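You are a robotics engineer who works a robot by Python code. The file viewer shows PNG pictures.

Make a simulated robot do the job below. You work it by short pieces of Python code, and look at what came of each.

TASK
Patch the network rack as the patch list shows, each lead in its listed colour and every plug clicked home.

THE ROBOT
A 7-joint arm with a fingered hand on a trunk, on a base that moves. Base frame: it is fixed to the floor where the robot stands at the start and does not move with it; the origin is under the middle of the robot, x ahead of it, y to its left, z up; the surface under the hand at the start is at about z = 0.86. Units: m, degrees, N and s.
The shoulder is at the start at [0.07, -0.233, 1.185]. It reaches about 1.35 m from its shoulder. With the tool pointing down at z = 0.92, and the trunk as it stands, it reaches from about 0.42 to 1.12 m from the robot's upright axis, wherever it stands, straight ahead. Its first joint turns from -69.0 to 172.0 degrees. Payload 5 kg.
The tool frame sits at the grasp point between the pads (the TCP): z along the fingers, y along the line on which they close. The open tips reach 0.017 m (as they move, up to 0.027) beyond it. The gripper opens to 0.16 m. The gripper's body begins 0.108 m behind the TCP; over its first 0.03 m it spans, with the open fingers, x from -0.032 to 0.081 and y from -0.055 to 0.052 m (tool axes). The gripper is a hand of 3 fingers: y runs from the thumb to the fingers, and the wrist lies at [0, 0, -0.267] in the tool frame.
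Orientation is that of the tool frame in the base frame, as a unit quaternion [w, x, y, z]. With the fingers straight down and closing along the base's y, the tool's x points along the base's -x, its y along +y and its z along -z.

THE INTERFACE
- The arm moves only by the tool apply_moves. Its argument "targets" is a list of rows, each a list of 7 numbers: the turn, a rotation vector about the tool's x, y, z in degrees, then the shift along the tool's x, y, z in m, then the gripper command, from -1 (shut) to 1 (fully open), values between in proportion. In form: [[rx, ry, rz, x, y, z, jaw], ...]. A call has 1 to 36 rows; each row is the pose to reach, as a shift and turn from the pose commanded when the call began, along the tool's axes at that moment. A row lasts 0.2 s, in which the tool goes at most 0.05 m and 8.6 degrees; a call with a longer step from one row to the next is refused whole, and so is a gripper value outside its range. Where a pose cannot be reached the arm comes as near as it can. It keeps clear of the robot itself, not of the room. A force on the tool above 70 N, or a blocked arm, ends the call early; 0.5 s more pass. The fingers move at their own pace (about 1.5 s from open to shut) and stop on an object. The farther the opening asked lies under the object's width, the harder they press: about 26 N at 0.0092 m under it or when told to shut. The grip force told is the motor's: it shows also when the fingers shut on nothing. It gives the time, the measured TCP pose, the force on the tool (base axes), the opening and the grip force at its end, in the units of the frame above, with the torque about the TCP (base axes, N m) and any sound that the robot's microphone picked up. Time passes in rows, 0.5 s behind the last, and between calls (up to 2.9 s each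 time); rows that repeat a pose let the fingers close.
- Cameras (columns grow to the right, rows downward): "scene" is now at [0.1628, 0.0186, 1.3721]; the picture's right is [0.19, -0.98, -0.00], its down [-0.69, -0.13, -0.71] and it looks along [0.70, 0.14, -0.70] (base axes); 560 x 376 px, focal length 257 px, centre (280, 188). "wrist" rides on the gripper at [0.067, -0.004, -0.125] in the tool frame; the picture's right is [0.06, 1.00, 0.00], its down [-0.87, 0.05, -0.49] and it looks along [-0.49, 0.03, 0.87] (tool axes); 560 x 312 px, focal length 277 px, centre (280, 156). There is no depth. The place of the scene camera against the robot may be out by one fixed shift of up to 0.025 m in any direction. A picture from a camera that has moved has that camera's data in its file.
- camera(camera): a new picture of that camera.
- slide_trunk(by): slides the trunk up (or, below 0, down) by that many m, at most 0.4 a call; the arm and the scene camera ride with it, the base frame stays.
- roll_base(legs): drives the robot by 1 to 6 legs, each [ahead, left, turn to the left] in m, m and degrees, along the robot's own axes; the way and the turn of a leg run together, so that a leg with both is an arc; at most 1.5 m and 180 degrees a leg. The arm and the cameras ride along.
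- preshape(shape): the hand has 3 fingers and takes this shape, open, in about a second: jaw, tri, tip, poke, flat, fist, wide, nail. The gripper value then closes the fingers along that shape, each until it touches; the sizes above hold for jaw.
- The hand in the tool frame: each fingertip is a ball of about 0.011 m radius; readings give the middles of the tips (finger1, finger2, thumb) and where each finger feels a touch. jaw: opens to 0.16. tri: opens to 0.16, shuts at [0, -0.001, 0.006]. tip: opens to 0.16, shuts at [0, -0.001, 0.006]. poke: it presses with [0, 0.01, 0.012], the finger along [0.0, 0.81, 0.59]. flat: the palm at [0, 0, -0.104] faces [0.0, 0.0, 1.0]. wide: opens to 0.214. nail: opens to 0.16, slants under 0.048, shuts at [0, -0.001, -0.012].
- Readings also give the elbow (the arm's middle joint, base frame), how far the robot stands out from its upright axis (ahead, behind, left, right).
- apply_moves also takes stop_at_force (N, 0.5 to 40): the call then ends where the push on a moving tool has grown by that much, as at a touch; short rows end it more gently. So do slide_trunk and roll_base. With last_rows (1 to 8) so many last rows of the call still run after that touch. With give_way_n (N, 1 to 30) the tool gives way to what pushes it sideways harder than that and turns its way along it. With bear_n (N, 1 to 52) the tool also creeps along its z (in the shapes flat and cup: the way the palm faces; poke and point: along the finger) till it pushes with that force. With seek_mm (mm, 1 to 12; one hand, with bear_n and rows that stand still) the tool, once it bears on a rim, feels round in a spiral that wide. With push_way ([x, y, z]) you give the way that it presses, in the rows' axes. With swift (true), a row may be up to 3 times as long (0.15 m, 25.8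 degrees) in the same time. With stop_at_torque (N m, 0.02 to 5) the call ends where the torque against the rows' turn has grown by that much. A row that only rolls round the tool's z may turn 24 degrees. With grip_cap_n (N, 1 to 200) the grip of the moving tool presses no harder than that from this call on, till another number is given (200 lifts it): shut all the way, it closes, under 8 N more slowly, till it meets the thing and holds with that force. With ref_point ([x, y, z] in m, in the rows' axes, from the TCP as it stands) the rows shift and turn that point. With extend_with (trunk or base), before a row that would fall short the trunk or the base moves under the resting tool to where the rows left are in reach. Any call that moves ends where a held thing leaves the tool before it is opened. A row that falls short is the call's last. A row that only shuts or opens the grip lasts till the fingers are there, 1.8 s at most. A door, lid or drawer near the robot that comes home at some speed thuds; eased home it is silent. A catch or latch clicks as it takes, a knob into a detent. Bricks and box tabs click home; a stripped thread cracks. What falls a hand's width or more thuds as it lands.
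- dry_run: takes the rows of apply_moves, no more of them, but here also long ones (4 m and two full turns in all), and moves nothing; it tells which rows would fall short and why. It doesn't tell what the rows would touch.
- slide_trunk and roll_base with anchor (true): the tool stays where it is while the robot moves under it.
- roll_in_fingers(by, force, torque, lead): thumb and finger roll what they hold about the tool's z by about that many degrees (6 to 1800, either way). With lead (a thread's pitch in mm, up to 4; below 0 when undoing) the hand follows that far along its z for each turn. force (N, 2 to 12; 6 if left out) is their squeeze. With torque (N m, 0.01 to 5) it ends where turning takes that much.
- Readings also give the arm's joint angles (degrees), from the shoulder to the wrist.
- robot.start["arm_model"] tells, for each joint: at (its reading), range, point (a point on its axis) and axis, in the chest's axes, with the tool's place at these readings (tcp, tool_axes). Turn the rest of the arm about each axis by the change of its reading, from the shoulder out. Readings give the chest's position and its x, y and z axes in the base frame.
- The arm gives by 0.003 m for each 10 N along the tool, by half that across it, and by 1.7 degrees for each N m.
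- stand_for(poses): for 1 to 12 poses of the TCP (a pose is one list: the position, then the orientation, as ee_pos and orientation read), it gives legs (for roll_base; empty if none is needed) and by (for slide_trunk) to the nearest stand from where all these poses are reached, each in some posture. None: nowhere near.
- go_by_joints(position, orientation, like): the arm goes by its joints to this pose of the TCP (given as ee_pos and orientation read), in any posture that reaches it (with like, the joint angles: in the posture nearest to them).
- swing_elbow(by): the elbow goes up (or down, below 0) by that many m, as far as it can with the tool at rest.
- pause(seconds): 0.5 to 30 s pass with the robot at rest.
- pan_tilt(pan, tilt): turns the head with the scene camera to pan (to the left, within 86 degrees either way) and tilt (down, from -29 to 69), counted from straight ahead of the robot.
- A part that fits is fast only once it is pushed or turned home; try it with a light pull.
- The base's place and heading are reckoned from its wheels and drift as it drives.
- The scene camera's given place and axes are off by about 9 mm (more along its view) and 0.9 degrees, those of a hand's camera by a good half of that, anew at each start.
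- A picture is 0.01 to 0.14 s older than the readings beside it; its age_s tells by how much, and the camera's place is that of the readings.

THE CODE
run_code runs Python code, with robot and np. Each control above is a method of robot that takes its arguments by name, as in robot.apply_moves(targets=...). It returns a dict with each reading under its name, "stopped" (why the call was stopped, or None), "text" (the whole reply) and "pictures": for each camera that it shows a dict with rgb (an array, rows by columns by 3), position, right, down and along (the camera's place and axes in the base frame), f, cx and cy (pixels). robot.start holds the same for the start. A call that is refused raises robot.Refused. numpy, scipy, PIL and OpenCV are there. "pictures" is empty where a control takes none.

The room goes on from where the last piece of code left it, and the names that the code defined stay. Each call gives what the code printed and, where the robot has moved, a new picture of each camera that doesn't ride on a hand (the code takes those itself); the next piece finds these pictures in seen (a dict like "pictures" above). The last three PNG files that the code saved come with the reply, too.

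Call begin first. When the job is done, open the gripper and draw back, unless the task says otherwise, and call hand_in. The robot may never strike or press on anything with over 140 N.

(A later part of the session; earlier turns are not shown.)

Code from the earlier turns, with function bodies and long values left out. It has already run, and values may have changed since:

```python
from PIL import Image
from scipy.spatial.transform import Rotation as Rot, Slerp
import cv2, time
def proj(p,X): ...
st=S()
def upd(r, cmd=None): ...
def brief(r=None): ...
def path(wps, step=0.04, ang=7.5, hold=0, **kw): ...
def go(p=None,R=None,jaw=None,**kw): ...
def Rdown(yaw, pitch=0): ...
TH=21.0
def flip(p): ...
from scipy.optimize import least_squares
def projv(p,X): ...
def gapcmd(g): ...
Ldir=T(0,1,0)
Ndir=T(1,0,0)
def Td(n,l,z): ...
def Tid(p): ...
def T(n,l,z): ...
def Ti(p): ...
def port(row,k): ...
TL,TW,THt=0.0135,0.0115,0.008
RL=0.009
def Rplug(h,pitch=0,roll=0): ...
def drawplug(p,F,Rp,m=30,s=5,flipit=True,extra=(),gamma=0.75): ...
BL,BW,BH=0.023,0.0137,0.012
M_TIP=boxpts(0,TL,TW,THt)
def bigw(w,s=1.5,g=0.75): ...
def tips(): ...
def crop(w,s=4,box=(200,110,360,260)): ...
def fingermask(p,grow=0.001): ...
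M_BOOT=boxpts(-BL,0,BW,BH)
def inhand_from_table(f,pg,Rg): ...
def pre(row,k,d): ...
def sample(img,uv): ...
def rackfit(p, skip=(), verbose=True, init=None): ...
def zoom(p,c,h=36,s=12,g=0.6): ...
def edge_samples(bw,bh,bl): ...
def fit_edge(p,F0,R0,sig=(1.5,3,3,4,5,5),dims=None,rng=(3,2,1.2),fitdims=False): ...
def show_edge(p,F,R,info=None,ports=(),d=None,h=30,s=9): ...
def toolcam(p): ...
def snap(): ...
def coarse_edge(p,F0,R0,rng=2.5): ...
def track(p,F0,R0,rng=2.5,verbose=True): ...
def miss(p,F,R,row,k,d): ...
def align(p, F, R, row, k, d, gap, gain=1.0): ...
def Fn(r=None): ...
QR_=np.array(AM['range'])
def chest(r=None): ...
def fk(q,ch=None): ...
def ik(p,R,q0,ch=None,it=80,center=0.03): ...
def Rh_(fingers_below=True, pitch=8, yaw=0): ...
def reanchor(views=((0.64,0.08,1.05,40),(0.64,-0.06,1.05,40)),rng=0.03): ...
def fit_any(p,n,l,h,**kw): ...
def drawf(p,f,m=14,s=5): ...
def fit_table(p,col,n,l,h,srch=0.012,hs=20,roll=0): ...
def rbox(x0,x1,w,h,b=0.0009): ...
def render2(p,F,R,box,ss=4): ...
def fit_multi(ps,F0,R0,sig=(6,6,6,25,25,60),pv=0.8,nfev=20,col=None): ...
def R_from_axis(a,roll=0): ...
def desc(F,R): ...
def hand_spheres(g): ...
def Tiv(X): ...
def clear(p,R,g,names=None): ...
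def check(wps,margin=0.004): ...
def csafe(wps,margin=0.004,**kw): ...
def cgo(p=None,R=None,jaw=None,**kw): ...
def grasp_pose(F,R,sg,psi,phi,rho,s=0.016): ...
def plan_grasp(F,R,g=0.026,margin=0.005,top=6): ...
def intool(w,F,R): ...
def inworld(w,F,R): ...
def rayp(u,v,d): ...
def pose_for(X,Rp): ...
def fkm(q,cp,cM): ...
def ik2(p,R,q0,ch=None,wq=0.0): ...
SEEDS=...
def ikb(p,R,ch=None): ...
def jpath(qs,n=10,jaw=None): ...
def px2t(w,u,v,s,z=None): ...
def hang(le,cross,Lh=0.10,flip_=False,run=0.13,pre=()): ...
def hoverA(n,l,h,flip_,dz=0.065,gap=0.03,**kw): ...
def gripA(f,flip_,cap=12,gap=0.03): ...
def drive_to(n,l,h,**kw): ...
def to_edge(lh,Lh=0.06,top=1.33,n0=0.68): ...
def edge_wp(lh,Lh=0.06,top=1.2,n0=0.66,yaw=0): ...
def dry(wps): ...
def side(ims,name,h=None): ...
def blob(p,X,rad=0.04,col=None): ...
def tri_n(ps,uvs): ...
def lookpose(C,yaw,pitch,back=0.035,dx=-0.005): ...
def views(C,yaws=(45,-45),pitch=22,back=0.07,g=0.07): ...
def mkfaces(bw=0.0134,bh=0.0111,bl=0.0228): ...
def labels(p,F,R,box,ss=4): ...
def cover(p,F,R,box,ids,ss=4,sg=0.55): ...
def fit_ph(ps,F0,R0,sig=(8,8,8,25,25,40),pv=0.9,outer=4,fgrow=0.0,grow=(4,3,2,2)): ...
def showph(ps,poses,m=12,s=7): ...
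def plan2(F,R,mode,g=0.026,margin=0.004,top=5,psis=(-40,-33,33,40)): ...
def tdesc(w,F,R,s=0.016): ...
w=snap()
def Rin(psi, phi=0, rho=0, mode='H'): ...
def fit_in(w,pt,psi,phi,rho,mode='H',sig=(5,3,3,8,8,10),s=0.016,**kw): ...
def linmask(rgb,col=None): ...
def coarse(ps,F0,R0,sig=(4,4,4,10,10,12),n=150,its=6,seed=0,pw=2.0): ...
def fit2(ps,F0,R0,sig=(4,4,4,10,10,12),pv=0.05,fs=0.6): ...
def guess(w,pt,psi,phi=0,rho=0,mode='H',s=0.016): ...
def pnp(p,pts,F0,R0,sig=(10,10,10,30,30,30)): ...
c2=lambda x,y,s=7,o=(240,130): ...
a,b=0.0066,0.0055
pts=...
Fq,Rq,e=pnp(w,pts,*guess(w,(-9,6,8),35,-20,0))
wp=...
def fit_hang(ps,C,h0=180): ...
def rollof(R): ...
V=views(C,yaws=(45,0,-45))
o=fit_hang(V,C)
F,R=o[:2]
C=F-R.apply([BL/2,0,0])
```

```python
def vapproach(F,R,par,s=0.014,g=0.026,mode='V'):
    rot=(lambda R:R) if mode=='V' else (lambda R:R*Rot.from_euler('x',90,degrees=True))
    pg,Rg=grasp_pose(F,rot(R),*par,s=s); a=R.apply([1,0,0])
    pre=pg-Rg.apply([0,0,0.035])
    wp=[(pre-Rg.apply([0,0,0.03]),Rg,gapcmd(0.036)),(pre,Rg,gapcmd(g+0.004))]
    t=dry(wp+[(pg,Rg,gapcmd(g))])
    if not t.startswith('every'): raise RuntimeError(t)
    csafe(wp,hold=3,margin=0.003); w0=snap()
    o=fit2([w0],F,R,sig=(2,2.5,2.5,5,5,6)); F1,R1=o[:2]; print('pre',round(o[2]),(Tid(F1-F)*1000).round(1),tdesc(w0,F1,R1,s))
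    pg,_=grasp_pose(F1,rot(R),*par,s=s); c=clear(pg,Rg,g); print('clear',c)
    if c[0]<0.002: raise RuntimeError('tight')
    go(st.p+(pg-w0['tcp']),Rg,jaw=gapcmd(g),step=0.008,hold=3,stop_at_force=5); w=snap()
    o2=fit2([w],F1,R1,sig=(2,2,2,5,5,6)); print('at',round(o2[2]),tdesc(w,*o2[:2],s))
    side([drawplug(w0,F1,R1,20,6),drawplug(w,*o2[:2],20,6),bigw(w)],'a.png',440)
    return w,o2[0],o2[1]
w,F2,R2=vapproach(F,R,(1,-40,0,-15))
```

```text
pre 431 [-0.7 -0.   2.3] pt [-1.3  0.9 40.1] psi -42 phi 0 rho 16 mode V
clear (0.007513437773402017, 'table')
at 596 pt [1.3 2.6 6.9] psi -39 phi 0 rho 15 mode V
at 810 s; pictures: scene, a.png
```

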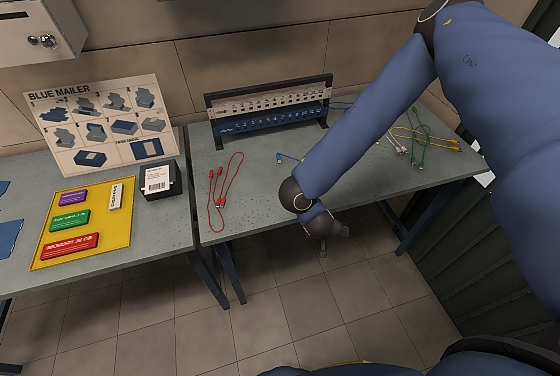

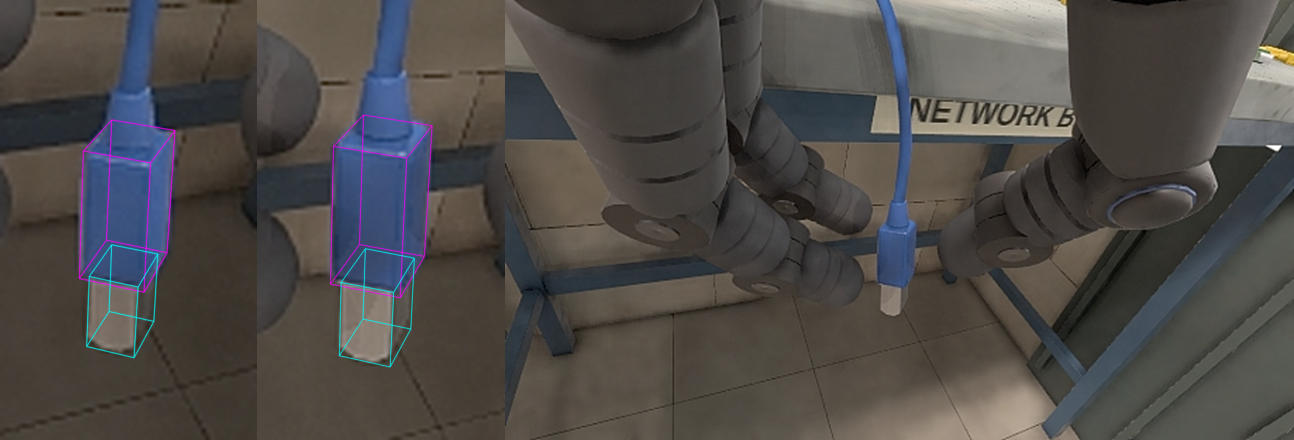

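```python
pg,_=grasp_pose(F2,R2,1,-40,0,-15,s=0.014); go(st.p+(pg-w['tcp']),hold=2)
def vclose(caps=(5,14,26)):
    W=[]
    for c in caps:
        r=go(jaw=-1,hold=8 if c<8 else 3,grip_cap_n=c); print(c,r['finger_gap'],r['gripper_force'],(np.array(r['fingertips'])[:,1]*1000).round(1),[None if t is None else (np.array(t)*1000).round(0).tolist() for t in (r.get('touch') or [])]); W.append(snap())
    return W
W_=vclose(); ims=[]
for x in W_:
    o=fit2([x],*guess(x,(0,2.5,5.5),-33,0,0,'V',s=0.014),sig=(3,2,2,6,6,8)); print(round(o[2]),tdesc(x,*o[:2],0.014)); ims.append(drawplug(x,*o[:2],22,6))
side(ims,'a.png',500); side([crop(x,5,(230,130,330,240)) for x in W_],'b.png')
```

```text
5 0.0023 4.3 [ 10.3  12.6 -14.4] [[7.0, 7.0, 16.0], [-12.0, 5.0, 5.0], [-4.0, -5.0, 7.0]]
14 0.0021 10.1 [  6.2  12.6 -13.5] [[8.0, 5.0, 16.0], [-12.0, 6.0, 6.0], [-4.0, -6.0, 6.0]]
26 0.0013 18.3 [  6.2  12.6 -12.2] [[9.0, 5.0, 16.0], [-12.0, 7.0, 5.0], [-4.0, -5.0, 6.0]]
408 pt [-2.   3.   7.1] psi -30 phi 1 rho 25 mode V
335 pt [-0.8  4.1  4.9] psi -30 phi 3 rho 26 mode V
430 pt [-2.3  5.3  5.2] psi -25 phi 6 rho -16 mode V
at 815 s; pictures: scene, a.png, b.png
```

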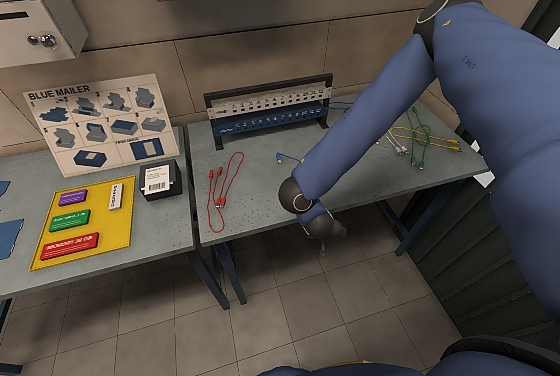

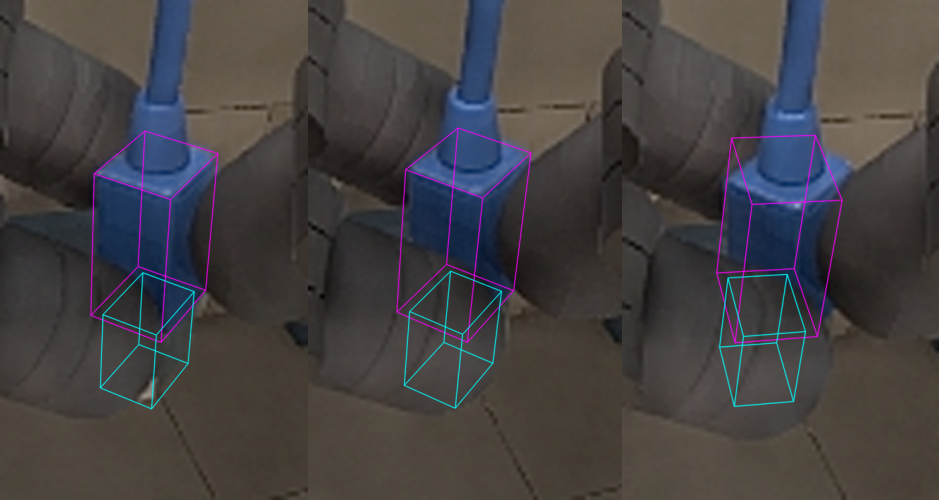

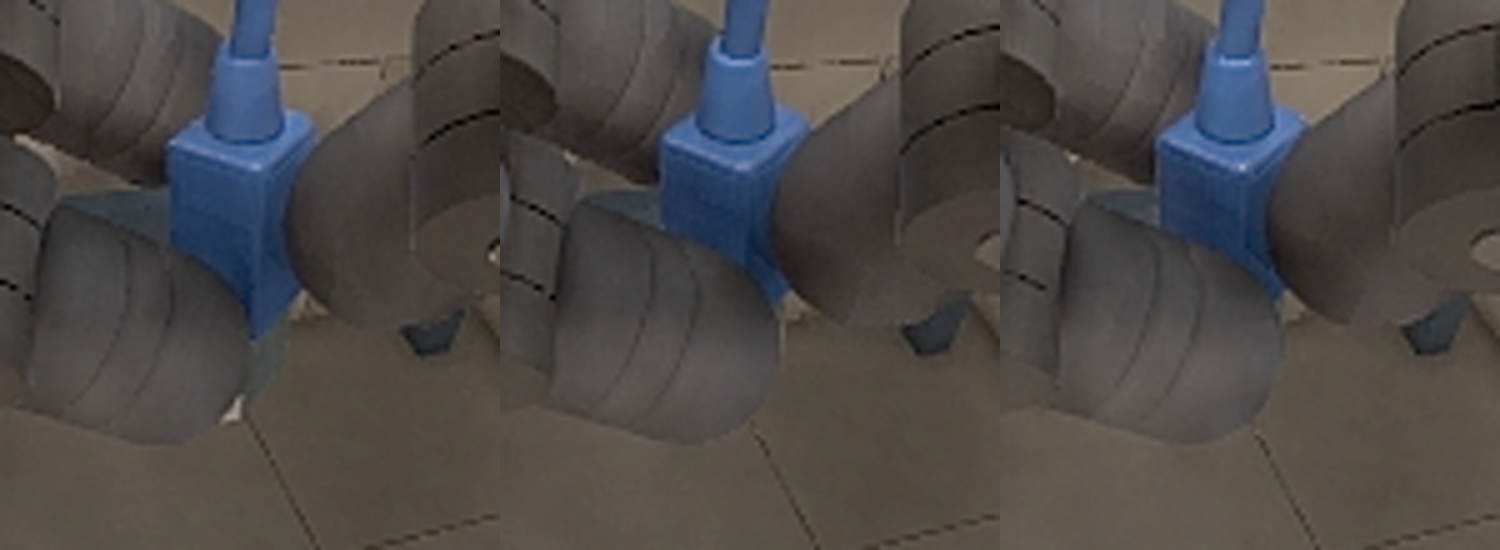

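```python
go(st.p+[0,0,0.05]-Ndir*0.01,step=0.015); go(st.p+[0,0,0.09]+Ndir*0.02,step=0.02,hold=3); w=snap(); brief()
o=fit_ph([w],*guess(w,(-1.5,4,5),-28,3,28,'V',s=0.014),sig=(3,2,2,6,6,8),pv=0.05,outer=3,grow=(3,2,2)); print(round(o[2]),tdesc(w,*o[:2],0.014))
Fh,Rh=intool(w,*o[:2])
side([drawplug(w,*o[:2],22,7),crop(w,7,(240,140,320,230)),bigw(w)],'a.png',500)
for row,k in(('S',1),('P',2)):
    p,Rt=pose_for(port(row,k)-Ndir*0.006,Rplug(0)); 
    for fl in(0,180):
        p,Rt=pose_for(port(row,k)-Ndir*0.008,Rplug(0,0,fl)); print(row,k,fl,Ti(p).round(3),'z',Tid(Rt.apply([0,0,1])).round(2),'y',Tid(Rt.apply([0,1,0])).round(2),clear(p,Rt,0.003,['table']),clear(p,Rt,0.003))
```

```text
t 818.3 p [0.2917, 0.0549, 0.9311] F [-0.4, -0.3, 0.2] M [0.0, 0.01, 0.0] gap 0.0014 gf 20.9 J [105.7, 29.0, -139.6, 137.2, -76.3, -32.3, 132.2] stop None ['mean force: [-0.1, 0.02, -0.01]', 'touch: [[0.009, 0.0041, 0.0143], [-0.0134, 0.0056, 0.0051], [-0.0036, -0.0045, 0.0055]]', "joints allow a turn about the tool's z of: [40.0, -300.0]", 'stops so far: 1']
248 pt [-1.1  3.6  4.9] psi -28 phi -1 rho 33 mode V
S 1 0 [0.756 0.173 0.923] z [ 0.88 -0.39  0.27] y [-0.02  0.54  0.84] (-0.05225315992563758, 'table') (-0.05225315992563758, 'table')
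S 1 180 [0.756 0.172 0.933] z [ 0.88  0.39 -0.27] y [-0.02 -0.54 -0.84] (0.02464627450129077, 'table') (-0.00013954391912207337, 'switch')
P 2 0 [0.756 0.142 1.008] z [ 0.88 -0.39  0.27] y [-0.02  0.54  0.84] (0.032099421816124386, 'table') (-0.00013954391912207337, 'panel')
P 2 180 [0.756 0.141 1.017] z [ 0.88  0.39 -0.27] y [-0.02 -0.54 -0.84] (0.10899885624305251, 'table') (-0.00013954391912196235, 'panel')
at 818 s; pictures: scene, a.png
```

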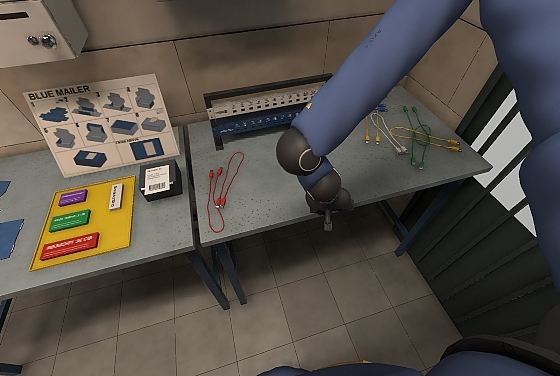

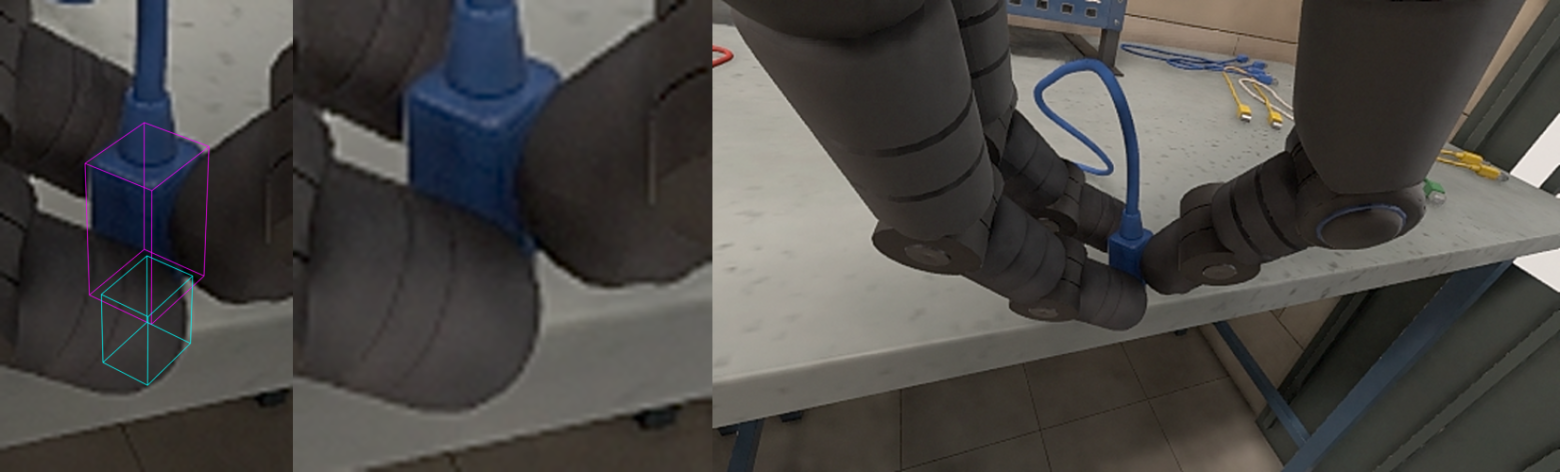

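```python
def insert_pose(row,k,gap,fl=180,d=(0,0,0)):
    # gap: from the plug's tip to the rack's face
    return pose_for(port(row,k)+Td(*d)-Ndir*(TL+gap),Rplug(0,0,fl))
p,Rt=insert_pose('S',1,0.03)
wp=[(T(0.5,0.08,1.02),st.R*Rot.from_rotvec((st.R.inv()*Rt).as_rotvec()*0.5),-1),(p-Ndir*0.08+[0,0,0.04],Rt,-1),(p,Rt,-1)]
print(np.degrees(np.linalg.norm((st.R.inv()*Rt).as_rotvec())),dry(wp)[:300],check(wp)); q,e,pts=ik2(p,Rt,np.array(st.r['joint angles'])); print(q.round(),e,[Ti(x).round(2) for x in pts[3:]])
```

```text
154.11405851935083 would fall short: row 2, 3, 4, 5, 6, 7, 8, 9 (row 2: joint 3, 5 at its end (1 is at the shoulder); short by 0.006 m and 3.0 degrees; another posture of the arm reaches the last pose; with extend_with the robot looks for a place from which the rows are in reach)
fingertips at the last pose, as now be (0.0238, 'table', 45)
[  89.    6. -147.   98.  -84.  -99.   18.] 0.12576282257265511 [array([0.41, 0.  , 1.37]), array([0.4 , 0.23, 1.02]), array([0.4 , 0.16, 0.96]), array([0.45, 0.17, 0.95])]
at 818 s; pictures: scene
```

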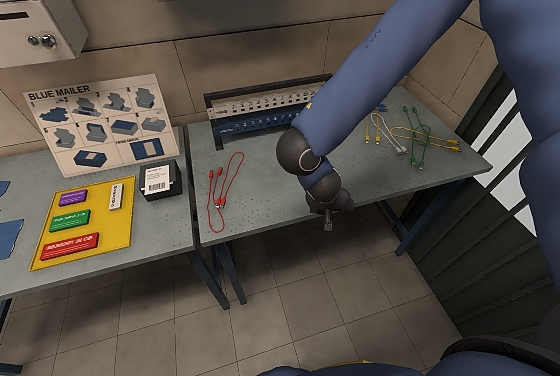

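```python
print(SEEDS,QR_.T); cp,cR=chest(); print(Ti(cp),st.r['trunk travel left (down, up)'])
for dz in (0,-0.15,-0.3):
    for dn in (0,0.1):
        ch=(cp+[0,0,dz]+Ndir*dn,cR); out=[]
        for s in SEEDS:
            q,e,pts=ik2(p,Rt,np.array(s,float),ch)
            if e<0.003 and not any(np.abs(q-o_).max()<15 for o_ in out): out.append(q); print(dz,dn,q.round(),'elbow',Ti(pts[3]).round(2),'w',Ti(pts[4]).round(2),Ti(pts[5]).round(2))
```

```text
[[100, 35, -120, 110, -50, -40, 60], [90, 50, -110, 110, 10, -50, -60], [100, 20, -130, 110, -60, -70, 20], [70, 60, -100, 105, 30, -40, -100]] [[ -66.  -23. -147.    2.  -84. -115. -172.]
 [ 170.  147.  147.  144.   84.  115.  172.]]
[-0.2147  0.2617  1.4148] [-0.804, 0.136]
0 0 [  67.   44. -108.   99.   26.  -32. -135.] elbow [ 0.25 -0.32  1.24] w [ 0.43 -0.01  1.01] [0.49 0.07 1.  ]
0 0.1 [  59.   49. -105.  110.   33.  -36. -147.] elbow [ 0.3  -0.36  1.2 ] w [ 0.43 -0.01  1.  ] [0.49 0.07 1.  ]
-0.15 0 [  70.   50.  -95.  110.    9.  -38. -131.] elbow [ 0.23 -0.37  1.13] w [ 0.44 -0.01  1.01] [0.49 0.07 1.  ]
-0.15 0.1 [  67.   54.  -96.  122.   17.  -44. -138.] elbow [ 0.29 -0.4   1.12] w [ 0.45 -0.02  1.  ] [0.49 0.07 1.  ]
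-0.3 0 [  77.   52.  -84.  115.  -13.  -41. -118.] elbow [ 0.23 -0.38  1.03] w [ 0.45 -0.02  1.03] [0.49 0.07 1.  ]
-0.3 0.1 [  73.   57.  -81.  128.  -13.  -48. -118.] elbow [ 0.29 -0.41  1.02] w [ 0.46 -0.02  1.02] [0.49 0.07 1.  ]
at 818 s; pictures: none, as the robot has not moved
```

```python
def jplan(p,R,seed,lift=0.0,n=14,jaw=None):
    q,e,pts=ik2(p,R,np.array(seed,float))
    if e>0.003: raise RuntimeError('no ik %s %s'%(e,q))
    wp=jpath([q],n,jaw); d0=st.p-fkm(np.array(st.r['joint angles']),chest()[0],chest()[1].as_matrix())[0]; out=[]
    for i,(a,b,j) in enumerate(wp):
        t=(i+1)/n; out.append((a+d0*(1-t)+[0,0,lift*np.sin(np.pi*t)],b,j))
    out[-1]=(p,R,out[-1][2]); return out
QI=[67,44,-108,99,26,-32,-135]
wp=jplan(p-Ndir*0.08+[0,0,0.04],Rt,QI,lift=0.03); print([Ti(a).round(2).tolist() for a,b,j in wp]); print(dry(wp)[:300],check(wp))
```

```text
[[0.32, 0.02, 0.9], [0.32, 0.07, 0.89], [0.32, 0.12, 0.88], [0.33, 0.17, 0.88], [0.35, 0.21, 0.88], [0.37, 0.25, 0.89], [0.4, 0.27, 0.9], [0.43, 0.29, 0.91], [0.46, 0.3, 0.92], [0.5, 0.29, 0.93], [0.54, 0.28, 0.95], [0.58, 0.25, 0.96], [0.61, 0.22, 0.97], [0.64, 0.17, 0.97]]
every row is in reach
fingertips at the last pose, as now bent (base frame): [[0.528, 0.349, 0.973], [0.508, 0.363, 0.954], [0.513, 0.366, 0.982]] (-0.0006, 'table', 20)
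at 818 s; pictures: scene
```

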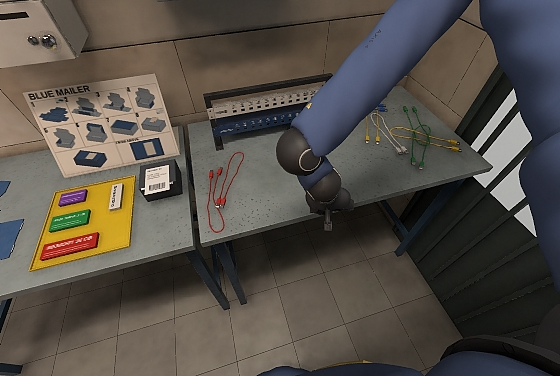

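```python
def jplan2(p,R,seed,lift=0.05,n=14,mix=0.0,jaw=None):
    wp=jplan(p,R,seed,0,n,jaw); out=[]
    for i,(a,b,j) in enumerate(wp):
        t=(i+1)/n; out.append(((st.p+(p-st.p)*t)*(1-mix)+a*mix+[0,0,lift*np.sin(np.pi*t)**0.7 if t<1 else 0],b,j))
    return out
wp=jplan2(p-Ndir*0.08+[0,0,0.04],Rt,QI,lift=0.07); t=dry(wp); print(t[:300],check(wp))
if t.startswith('every'):
    csafe(wp,step=0.03); brief(); w=snap()
    o=fit_ph([w],*inworld(w,Fh,Rh),sig=(3,2,2,6,6,8),pv=0.05,outer=3,grow=(3,2,2)); print(round(o[2]),tdesc(w,*o[:2],0.014))
    side([drawplug(w,*o[:2],22,7),bigw(w)],'a.png',500)
```

```text
every row is in reach
fingertips at the last pose, as now bent (base frame): [[0.528, 0.349, 0.973], [0.508, 0.363, 0.954], [0.513, 0.366, 0.982]] (0.0603, 'table', 0)
t 828.0 p [0.5133, 0.357, 0.9726] F [-0.8, 0.6, 0.0] M [-0.05, -0.01, 0.06] gap 0.001 gf 25.7 J [76.7, 46.5, -121.5, 112.2, 35.0, -40.3, -136.8] stop None ['mean force: [0.28, -0.52, 0.11]', 'touch: [[0.0081, 0.0031, 0.0141], [-0.0119, 0.0056, 0.0041], [-0.0044, -0.0043, 0.0048]]', "joints allow a turn about the tool's z of: [360.0, -40.0]", 'stops so far: 1']
230 pt [-1.3  4.   4.3] psi -26 phi 1 rho 34 mode V
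at 828 s; pictures: scene, a.png
```

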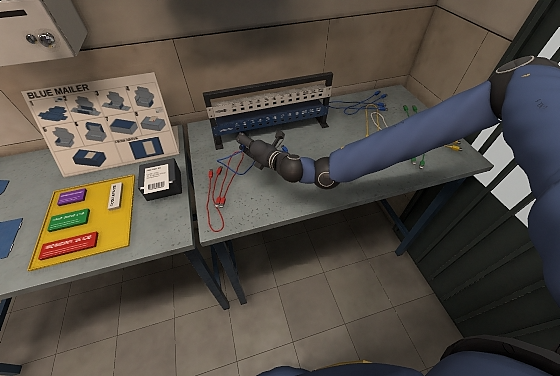

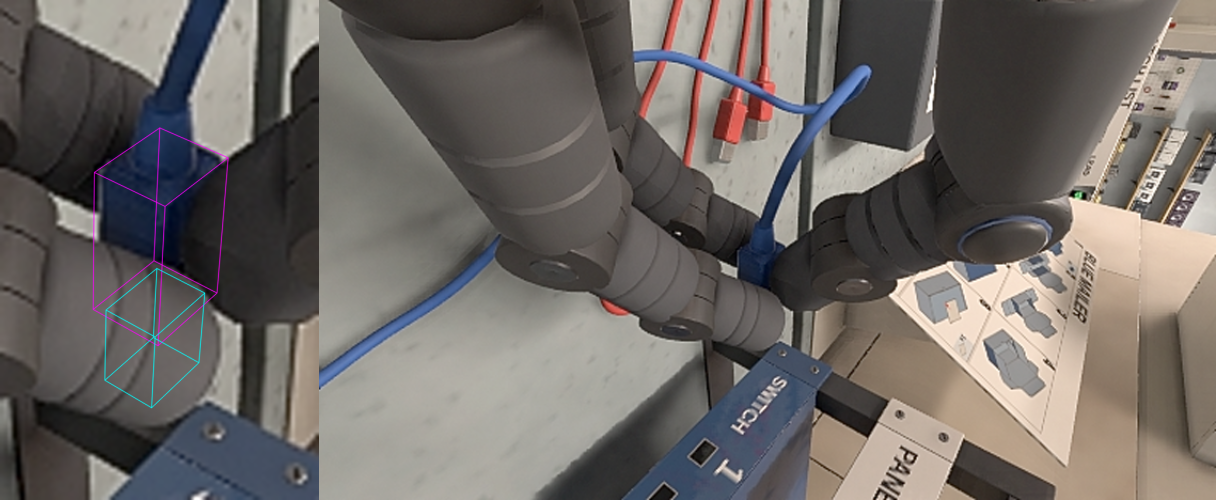

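```python
Fh,Rh=intool(w,*o[:2])
def drawports(p,d,rows=('S','P'),s=2.5,F=None,R=None):
    im=cv2.resize((255*(p['rgb']/255.)**0.7).astype('u1'),None,fx=s,fy=s,interpolation=cv2.INTER_CUBIC)
    for row in rows:
        for k in range(1,13):
            X=port(row,k)+Td(*d)
            if (X-p['position'])@p['along']<0.04: continue
            uv=projv(p,np.array([X+Ldir*a*0.00625+[0,0,b*0.00435] for a,b in((1,1),(1,-1),(-1,-1),(-1,1))]))*s
            cv2.polylines(im,[np.round(uv*8).astype('i4')],True,(255,255,0),1,cv2.LINE_AA,3)
    if F is not None:
        for M,c in((M_BOOT,(255,0,255)),(M_TIP,(0,255,255))):
            uv=projv(p,F+R.apply(M))*s
            for i in range(8):
                for j in range(i):
                    if i^j in(1,2,4): cv2.line(im,tuple(map(int,uv[i])),tuple(map(int,uv[j])),c,1,cv2.LINE_AA)
    return np.ascontiguousarray(im[::-1,::-1])
p,Rt=insert_pose('S',1,0.03); cgo(p,Rt,step=0.02,hold=3); w=snap(); d,O_=rackfit(w)
Image.fromarray(drawports(w,d if d is not None else np.zeros(3),F=inworld(w,Fh,Rh)[0],R=inworld(w,Fh,Rh)[1])).save('a.png')
```

```text
rack shift mm [-0.26 -0.05  0.08] n 2 S1 S2  rms 0.03
at 830 s; pictures: scene, a.png
```

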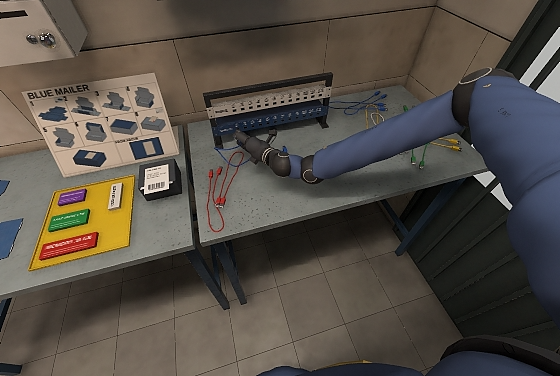

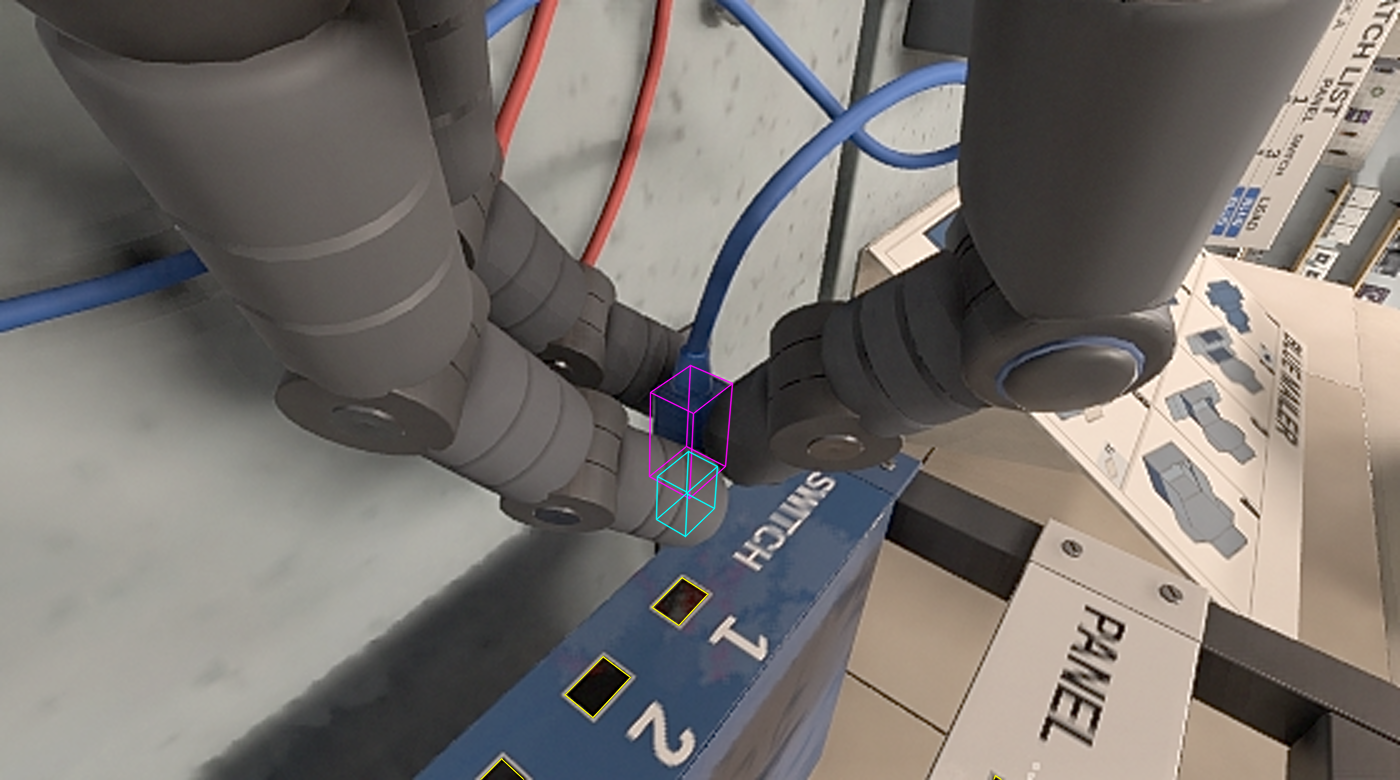

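```python
def tipmiss(row,k,d=(0,0,0)):
    tip=st.pm+st.Rm.apply(Fh+Rh.apply([TL,0,0])); return (Tid(tip-port(row,k)-Td(*d))*1000).round(1)
p,Rt=insert_pose('S',1,0.004); go(p,Rt,step=0.008,hold=3,stop_at_force=4); print(tipmiss('S',1),Fn()); w=snap(); d,O_=rackfit(w)
F0_=Fn()
for i in range(9):
    r=go(st.p+Ndir*0.001,hold=2); f=Fn()-F0_; print(i,tipmiss('S',1),f.round(1),r['moment'],r.get('sound'))
    if np.linalg.norm(f)>2.5: break
w2=snap(); o=fit_ph([w2],*inworld(w2,Fh,Rh),sig=(3,2,2,6,6,8),pv=0.05,outer=3,grow=(3,2,2)); print(round(o[2]),tdesc(w2,*o[:2],0.014))
side([crop(w,5,(220,130,340,250)),crop(w2,5,(220,130,340,250))],'a.png')
```

```text
[-4.3  0.2 -1.6] [ 0.0351  0.3182 -0.43  ]
rack shift mm [-0.   -0.15 -0.45] n 1 S2  rms 0.00
0 [-2.4  1.1  0.3] [-0.3  0.1  0.1] [0.02, -0.03, 0.0] None
1 [-2.4  1.1  0.3] [-0.2 -0.4  0. ] [-0.02, 0.01, -0.02] None
2 [-0.9  0.7  0.4] [-0.  -0.1  0.2] [0.0, 0.02, 0.0] None
3 [ 1.   0.5 -0.5] [-3.1 -0.4  0.9] [0.03, 0.0, 0.01] None
331 pt [-0.6  4.6  1.1] psi -21 phi 6 rho 33 mode V
at 834 s; pictures: scene, a.png
```

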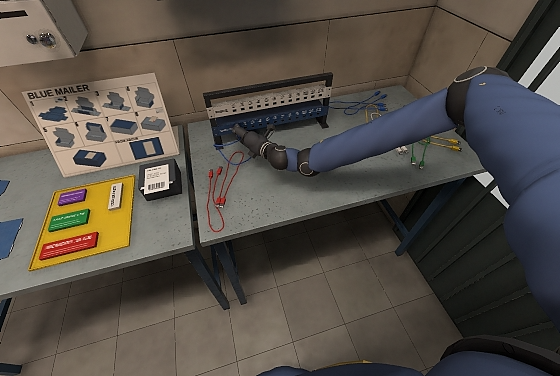

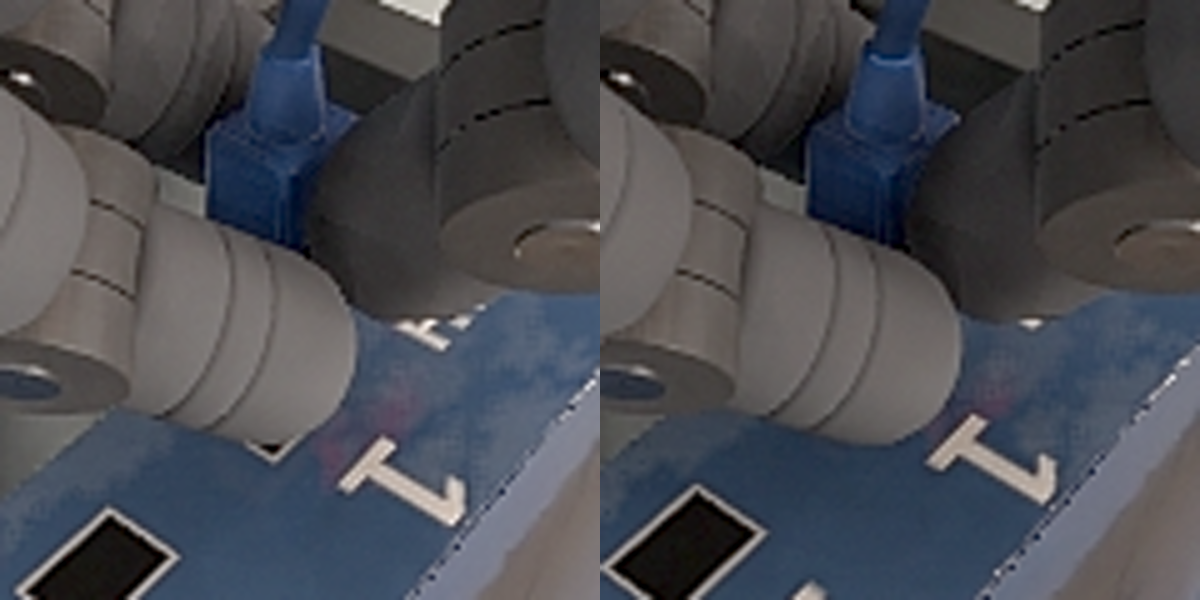

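```python
def seek(bear=6,mm=4,n=4):
    way=st.R.inv().apply(Ndir); p0=st.pm.copy()
    r=robot.apply_moves(targets=[[0,0,0,0,0,0,-1]]*n,bear_n=bear,seek_mm=mm,push_way=[float(x) for x in way]); upd(r)
    print('moved',(Tid(st.pm-p0)*1000).round(1)); brief(); return r
r=seek(6,4); print(tipmiss('S',1)); w3=snap()
o=fit_ph([w3],*inworld(w3,Fh,Rh),sig=(3,2,2,6,6,8),pv=0.05,outer=3,grow=(3,2,2)); print(round(o[2]),tdesc(w3,*o[:2],0.014))
side([crop(w2,5,(220,130,340,250)),crop(w3,5,(220,130,340,250))],'a.png')
```

```text
moved [-0.1  3.4 -2.5]
t 851.0 p [0.6139, 0.4003, 0.9299] F [-5.5, -0.1, -0.2] M [-0.03, 0.04, 0.0] gap 0.0019 gf 25.8 J [72.7, 39.9, -117.0, 95.1, 32.0, -33.2, -132.7] stop None ['mean force: [-2.66, -1.01, 0.11]', 'touch: [[0.008, 0.003, 0.0115], [-0.0121, 0.0055, 0.0045], [-0.0037, -0.0045, 0.0044]]', "joints allow a turn about the tool's z of: [360.0, -50.0]", 'the tool went since the first touch: [-0.0002, 0.0026, -0.0033]', 'stops so far: 1']
[ 0.9  4.1 -3.1]
274 pt [-3.3  3.9  5.3] psi -21 phi 6 rho 32 mode V
at 851 s; pictures: scene, a.png
```

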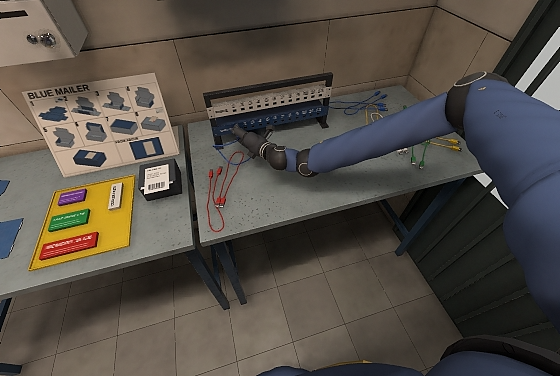

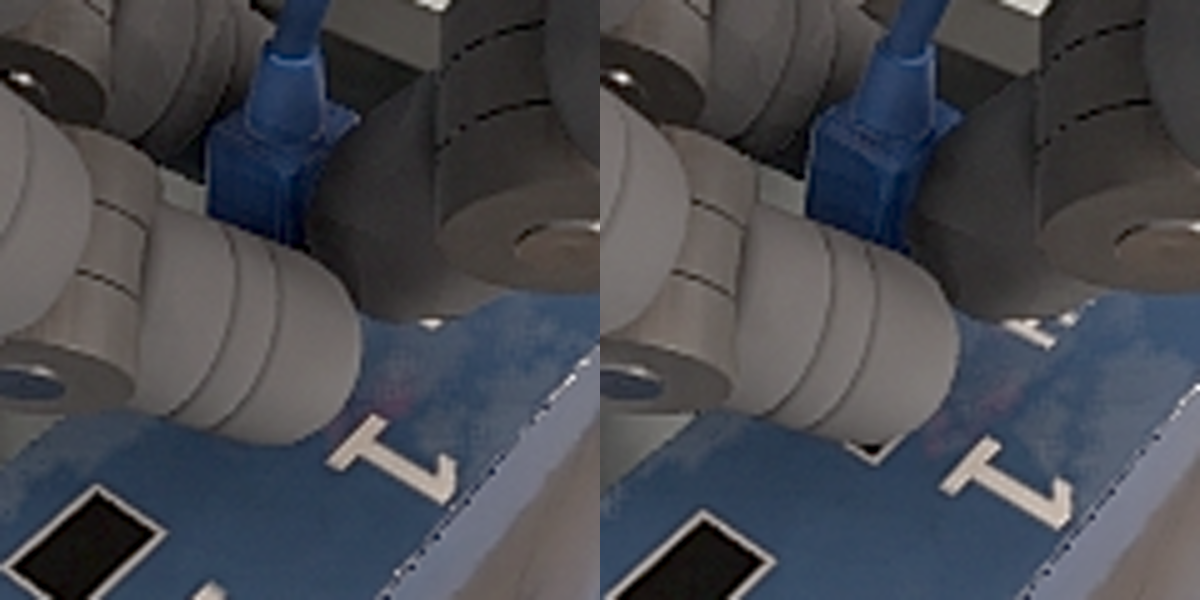

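```python
go(st.p-Ndir*0.012,step=0.004,hold=3); Ws=[snap() for i in range(3)]; w=dict(Ws[0]); w['rgb']=np.mean([x['rgb'] for x in Ws],0).astype('u1')
ims=[]
for psi in(-15,-22,-30):
    o=fit_ph([w],*guess(w,(-1.5,4,5),psi,5,32,'V',s=0.014),sig=(3,3,3,8,8,8),pv=0.05,outer=4,grow=(2,2,2),fgrow=0.0007); print(round(o[2]),tdesc(w,*o[:2],0.014)); ims.append(drawplug(w,*o[:2],8,9))
side(ims,'a.png',520); Image.fromarray(cv2.resize((255*np.clip(flip(w)[140:215,255:320]/150.,0,1)**0.8).astype('u1'),None,fx=12,fy=12,interpolation=cv2.INTER_CUBIC)).save('b.png'); brief()
```

```text
207 pt [-2.2  4.9  1.9] psi -4 phi 4 rho 32 mode V
229 pt [-3.5  3.7  4.3] psi -17 phi 4 rho 35 mode V
231 pt [-3.4  3.7  4.3] psi -17 phi 4 rho 34 mode V
t 852.3 p [0.6028, 0.3964, 0.9302] F [-0.3, 0.6, 0.2] M [0.01, 0.02, -0.02] gap 0.0012 gf 25.4 J [72.4, 40.4, -117.1, 96.5, 33.0, -34.0, -134.0] stop None ['mean force: [-0.05, -0.06, 0.37]', 'touch: [[0.0077, 0.0049, 0.0131], [-0.0113, 0.0064, 0.0043], [-0.0036, -0.0038, 0.0051]]', "joints allow a turn about the tool's z of: [360.0, -50.0]", 'stops so far: 1']
at 852 s; pictures: scene, a.png, b.png
```

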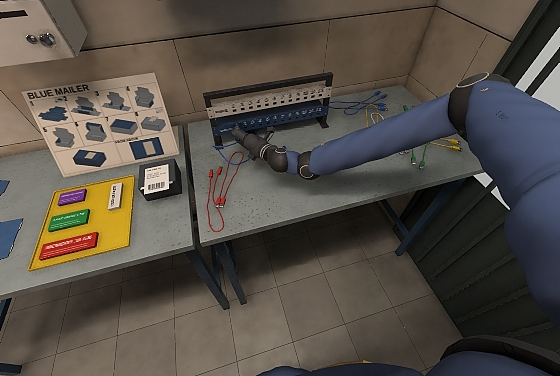

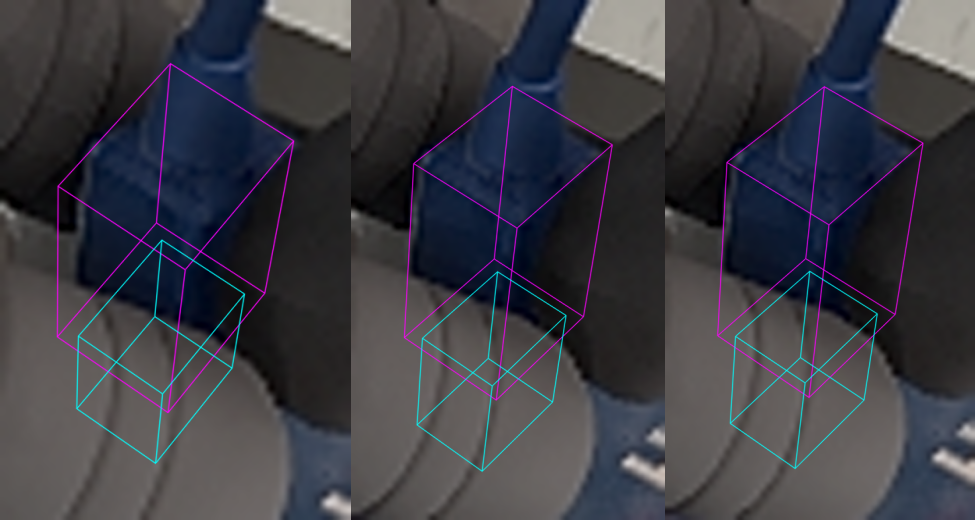

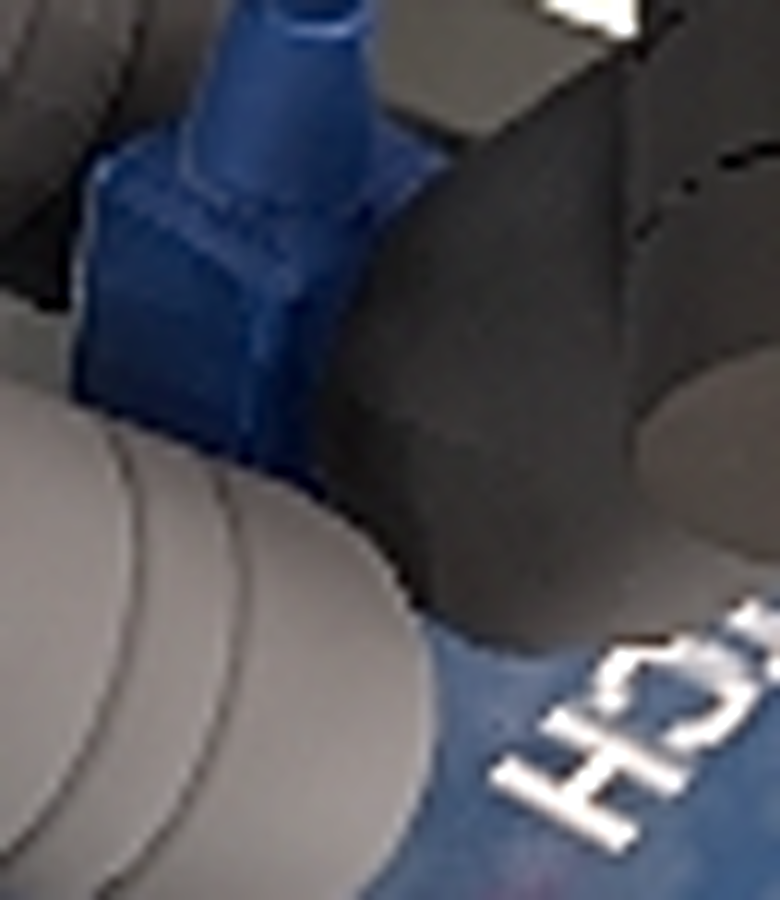

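```python
Rh=Rin(-20,5,33,'V'); Fh=np.array([-3,3.8,4.5])/1000+Rh.apply([0.014,0,0])
p,Rt=insert_pose('S',1,0.004); go(p,Rt,step=0.004,hold=3,stop_at_force=4); P0=st.p.copy(); F0_=Fn()
def probe(off,depth,back=0.004):
    # off=(l,z) in mm; depth in mm beyond the nominal face
    X=P0+Ldir*off[0]/1000+[0,0,off[1]/1000]
    r=path([(X,st.R,-1),(X+Ndir*(0.004+depth/1000),st.R,-1)],step=0.003,hold=3); f=Fn()-F0_; m=tipmiss('S',1)
    go(X,step=0.006); return f,m
for dep in(0,1):
    print(dep,probe((0,0),dep))
```

```text
0 (array([-0.9631,  0.3653,  0.72  ]), array([ 1.3, -1.2,  1.3]))
1 (array([-3.5617, -0.0288,  1.31  ]), array([ 1.8, -1.6,  0.1]))
at 858 s; pictures: scene
```

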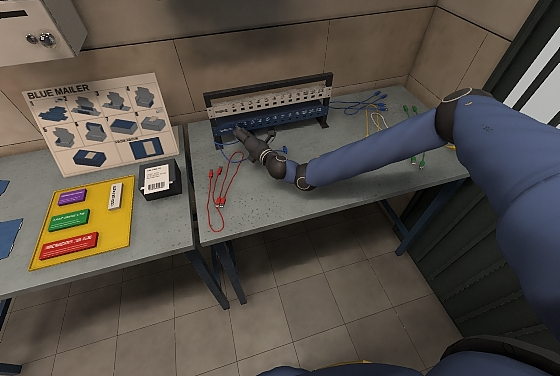

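```python
for l in (1,2,3,4,5,6,7,-1,-2,-3,-4,-5,-6,-7):
    f,m=probe((l,-0.4*l),0.7); print(l,f.round(1),m)
w=snap(); side([crop(w,5,(220,130,340,250))],'a.png')
```

```text
1 [-4.2  0.2  1.4] [-0.  -0.7 -1. ]
2 [-7.9 -0.8  1.3] [ 0.6  1.3 -1.5]
3 [-6.4 -0.3 -0.4] [-0.3  2.  -2. ]
4 [-6.8 -1.1 -0.4] [-0.7  3.  -3.3]
5 [-3.7 -0.3 -1. ] [-0.1  2.4 -2.4]
6 [-5.7 -0.8  0.2] [-1.   6.  -3.8]
7 [-6.  -0.4 -0.6] [ 0.3  5.1 -4.2]
-1 [-5.9  0.1 -0.6] [-0.2 -1.5 -1.4]
-2 [-5.7 -0.2 -0.8] [-0.  -3.7 -0.5]
-3 [-4.5 -0.5 -0.7] [-0.5 -4.7  0.7]
-4 [-5.3  0.4 -0.5] [ 0.2 -5.8  3.3]
-5 [-4.4  0.1 -1. ] [ 0.2 -6.7  1.7]
-6 [-5.5  0.7 -0.2] [ 0.1 -7.7  1.3]
-7 [-6.  -0.1  0.3] [ 0.7 -7.1  2.2]
at 886 s; pictures: scene, a.png
```

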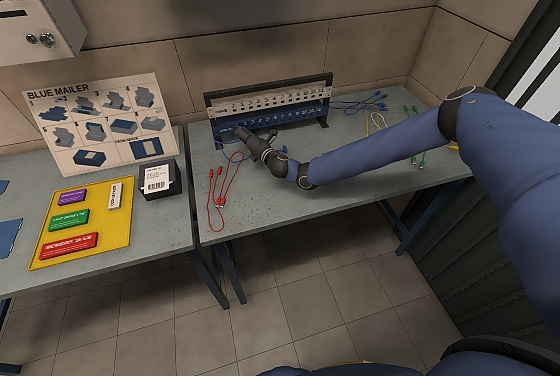

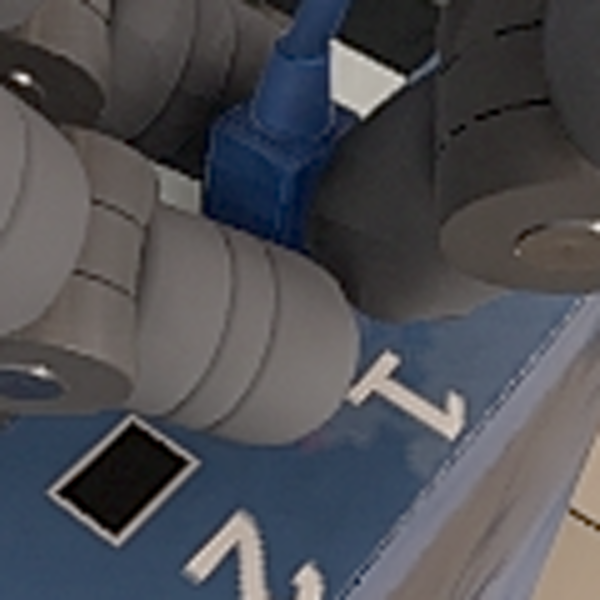

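```python
go(st.p-Ndir*0.03+[0,0,0.02],step=0.01,hold=3)
def snapn(n=3):
    Ws=[snap() for i in range(n)]; w=dict(Ws[0]); w['rgb']=np.mean([x['rgb'] for x in Ws],0).round().astype('u1'); return w
w=snapn()
def zoomw(w,box=(250,130,325,215),s=11,top=None):
    im=flip(w)[box[1]:box[3],box[0]:box[2]].astype('f4'); top=top or np.percentile(im,85)
    return cv2.resize((255*np.clip(im/top,0,1)**0.8).astype('u1'),None,fx=s,fy=s,interpolation=cv2.INTER_CUBIC)
Image.fromarray(zoomw(w,top=130)).save('b.png'); brief(); print(st.r['fingertips'])
```

```text
t 888.0 p [0.5856, 0.3759, 0.9556] F [0.3, -0.4, 0.0] M [0.02, -0.02, -0.01] gap 0.0012 gf 26.0 J [70.3, 41.0, -118.2, 99.6, 46.5, -36.6, -144.2] stop None ['mean force: [-0.1, -0.14, -0.04]', 'touch: [[0.0082, 0.0035, 0.0117], [-0.0113, 0.0071, 0.0059], [-0.0042, -0.0042, 0.0049]]', "joints allow a turn about the tool's z of: [360.0, -40.0]", 'stops so far: 1']
[[0.0149, 0.0043, 0.0057], [-0.0157, 0.0105, 0.005], [0.0006, -0.011, 0.0046]]
at 888 s; pictures: scene, b.png
```

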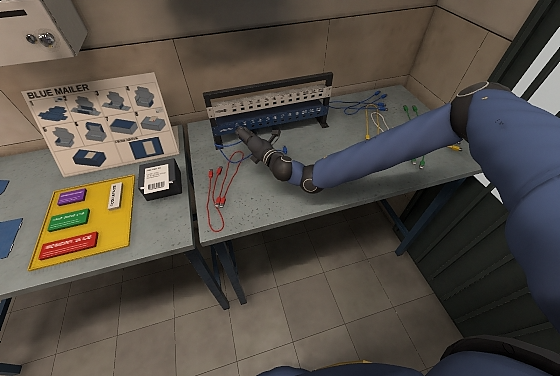

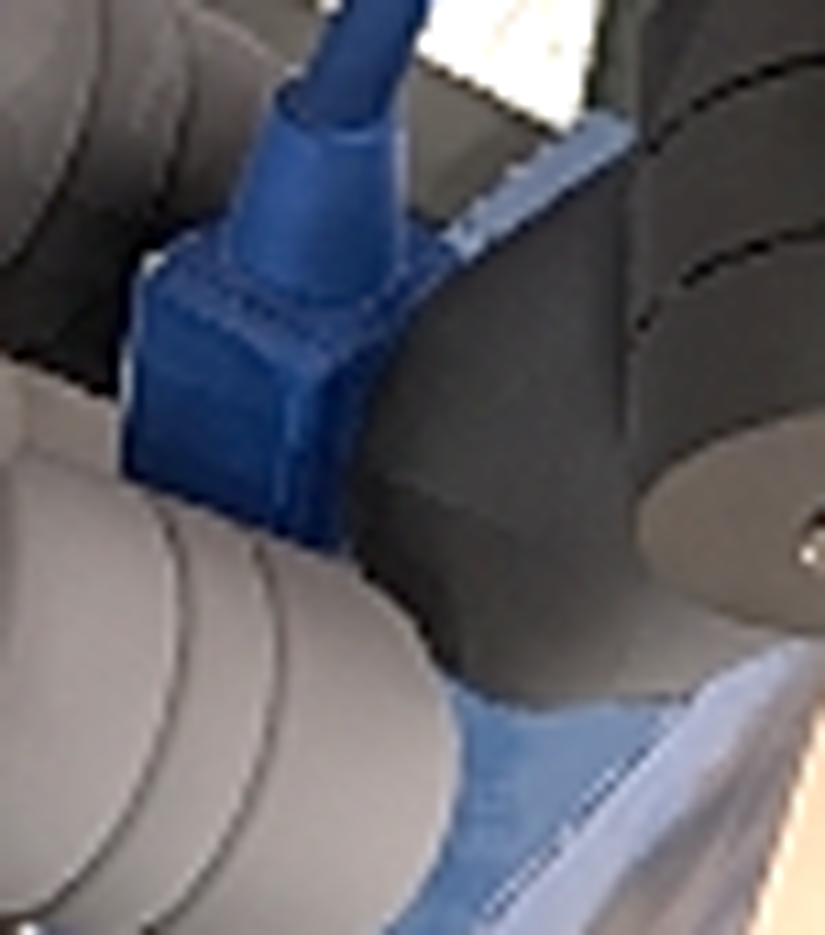

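```python
cz=lambda x,y,s=11,o=(250,130): np.array([560-(o[0]+x/s),312-(o[1]+y/s)])
def pnp2(p,pts,lines,F0,R0,sig=(10,10,10,30,30,30)):
    P=np.array([a for a,b in pts]); U=np.array([b for a,b in pts])
    def pose(v): return F0+R0.apply(v[:3]/1000),R0*Rot.from_euler('ZYX',v[3:],degrees=True)
    def f(v):
        F,R=pose(v); e=[]
        for A,B,u in lines:
            a,b=projv(p,F+R.apply([A,B])); t=(b-a)/np.linalg.norm(b-a); e.append(t[0]*(u-a)[1]-t[1]*(u-a)[0])
        return np.r_[(projv(p,F+R.apply(P))-U).ravel(),e,v/np.array(sig)*0.3]
    s=least_squares(f,np.zeros(6)); return (*pose(s.x),f(s.x)[:-6].round(1))
G=guess(w,(-3,3.8,4.5),-22,8,33,'V',s=0.014); a,b=0.0067,0.00555
for sy in(1,-1):
    for sz in(1,-1): print(sy,sz,((np.array([560,312])-proj(w,G[0]+G[1].apply([-BL,sy*a,sz*b]))-[250,130])*11).round())
pts=[([-BL,a,b],cz(134,272)),([-BL,a,-b],cz(308,382)),([-BL,-a,-b],cz(472,245)),([-BL-RL,0,0],cz(337,100)),([-BL,0,0],cz(311,252))]
lines=[([-BL,a,b],[0,a,b],cz(118,470)),([-BL,a,-b],[0,a,-b],cz(285,530))]
Fq,Rq,e=pnp2(w,pts,lines,*G); print(e,tdesc(w,Fq,Rq,0.014))
pts[3]=([-BL-0.008,0,0],cz(337,100)); Fq,Rq,e=pnp2(w,pts,lines,*G); print(e,tdesc(w,Fq,Rq,0.014))
side([drawplug(p_,*q_,10,10) for p_,q_ in zip(V,[(F,R)]*3)],'a.png')
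```

```text
1 1 [144. 265.]
1 -1 [333. 379.]
-1 1 [311. 150.]
-1 -1 [493. 253.]
[ 0.1  0.7 -0.4  0.5 -0.7 -0.1  0.7 -0.9  0.2 -0.3 -0.4  0.4] pt [-5.   4.1  7.3] psi -20 phi 5 rho 35 mode V
[ 0.4  0.9 -0.5  0.9 -1.   0.   0.9 -1.7  0.2 -0.1 -0.6  0.6] pt [-3.3  4.   4.6] psi -22 phi 5 rho 35 mode V
at 888 s; pictures: a.png
```

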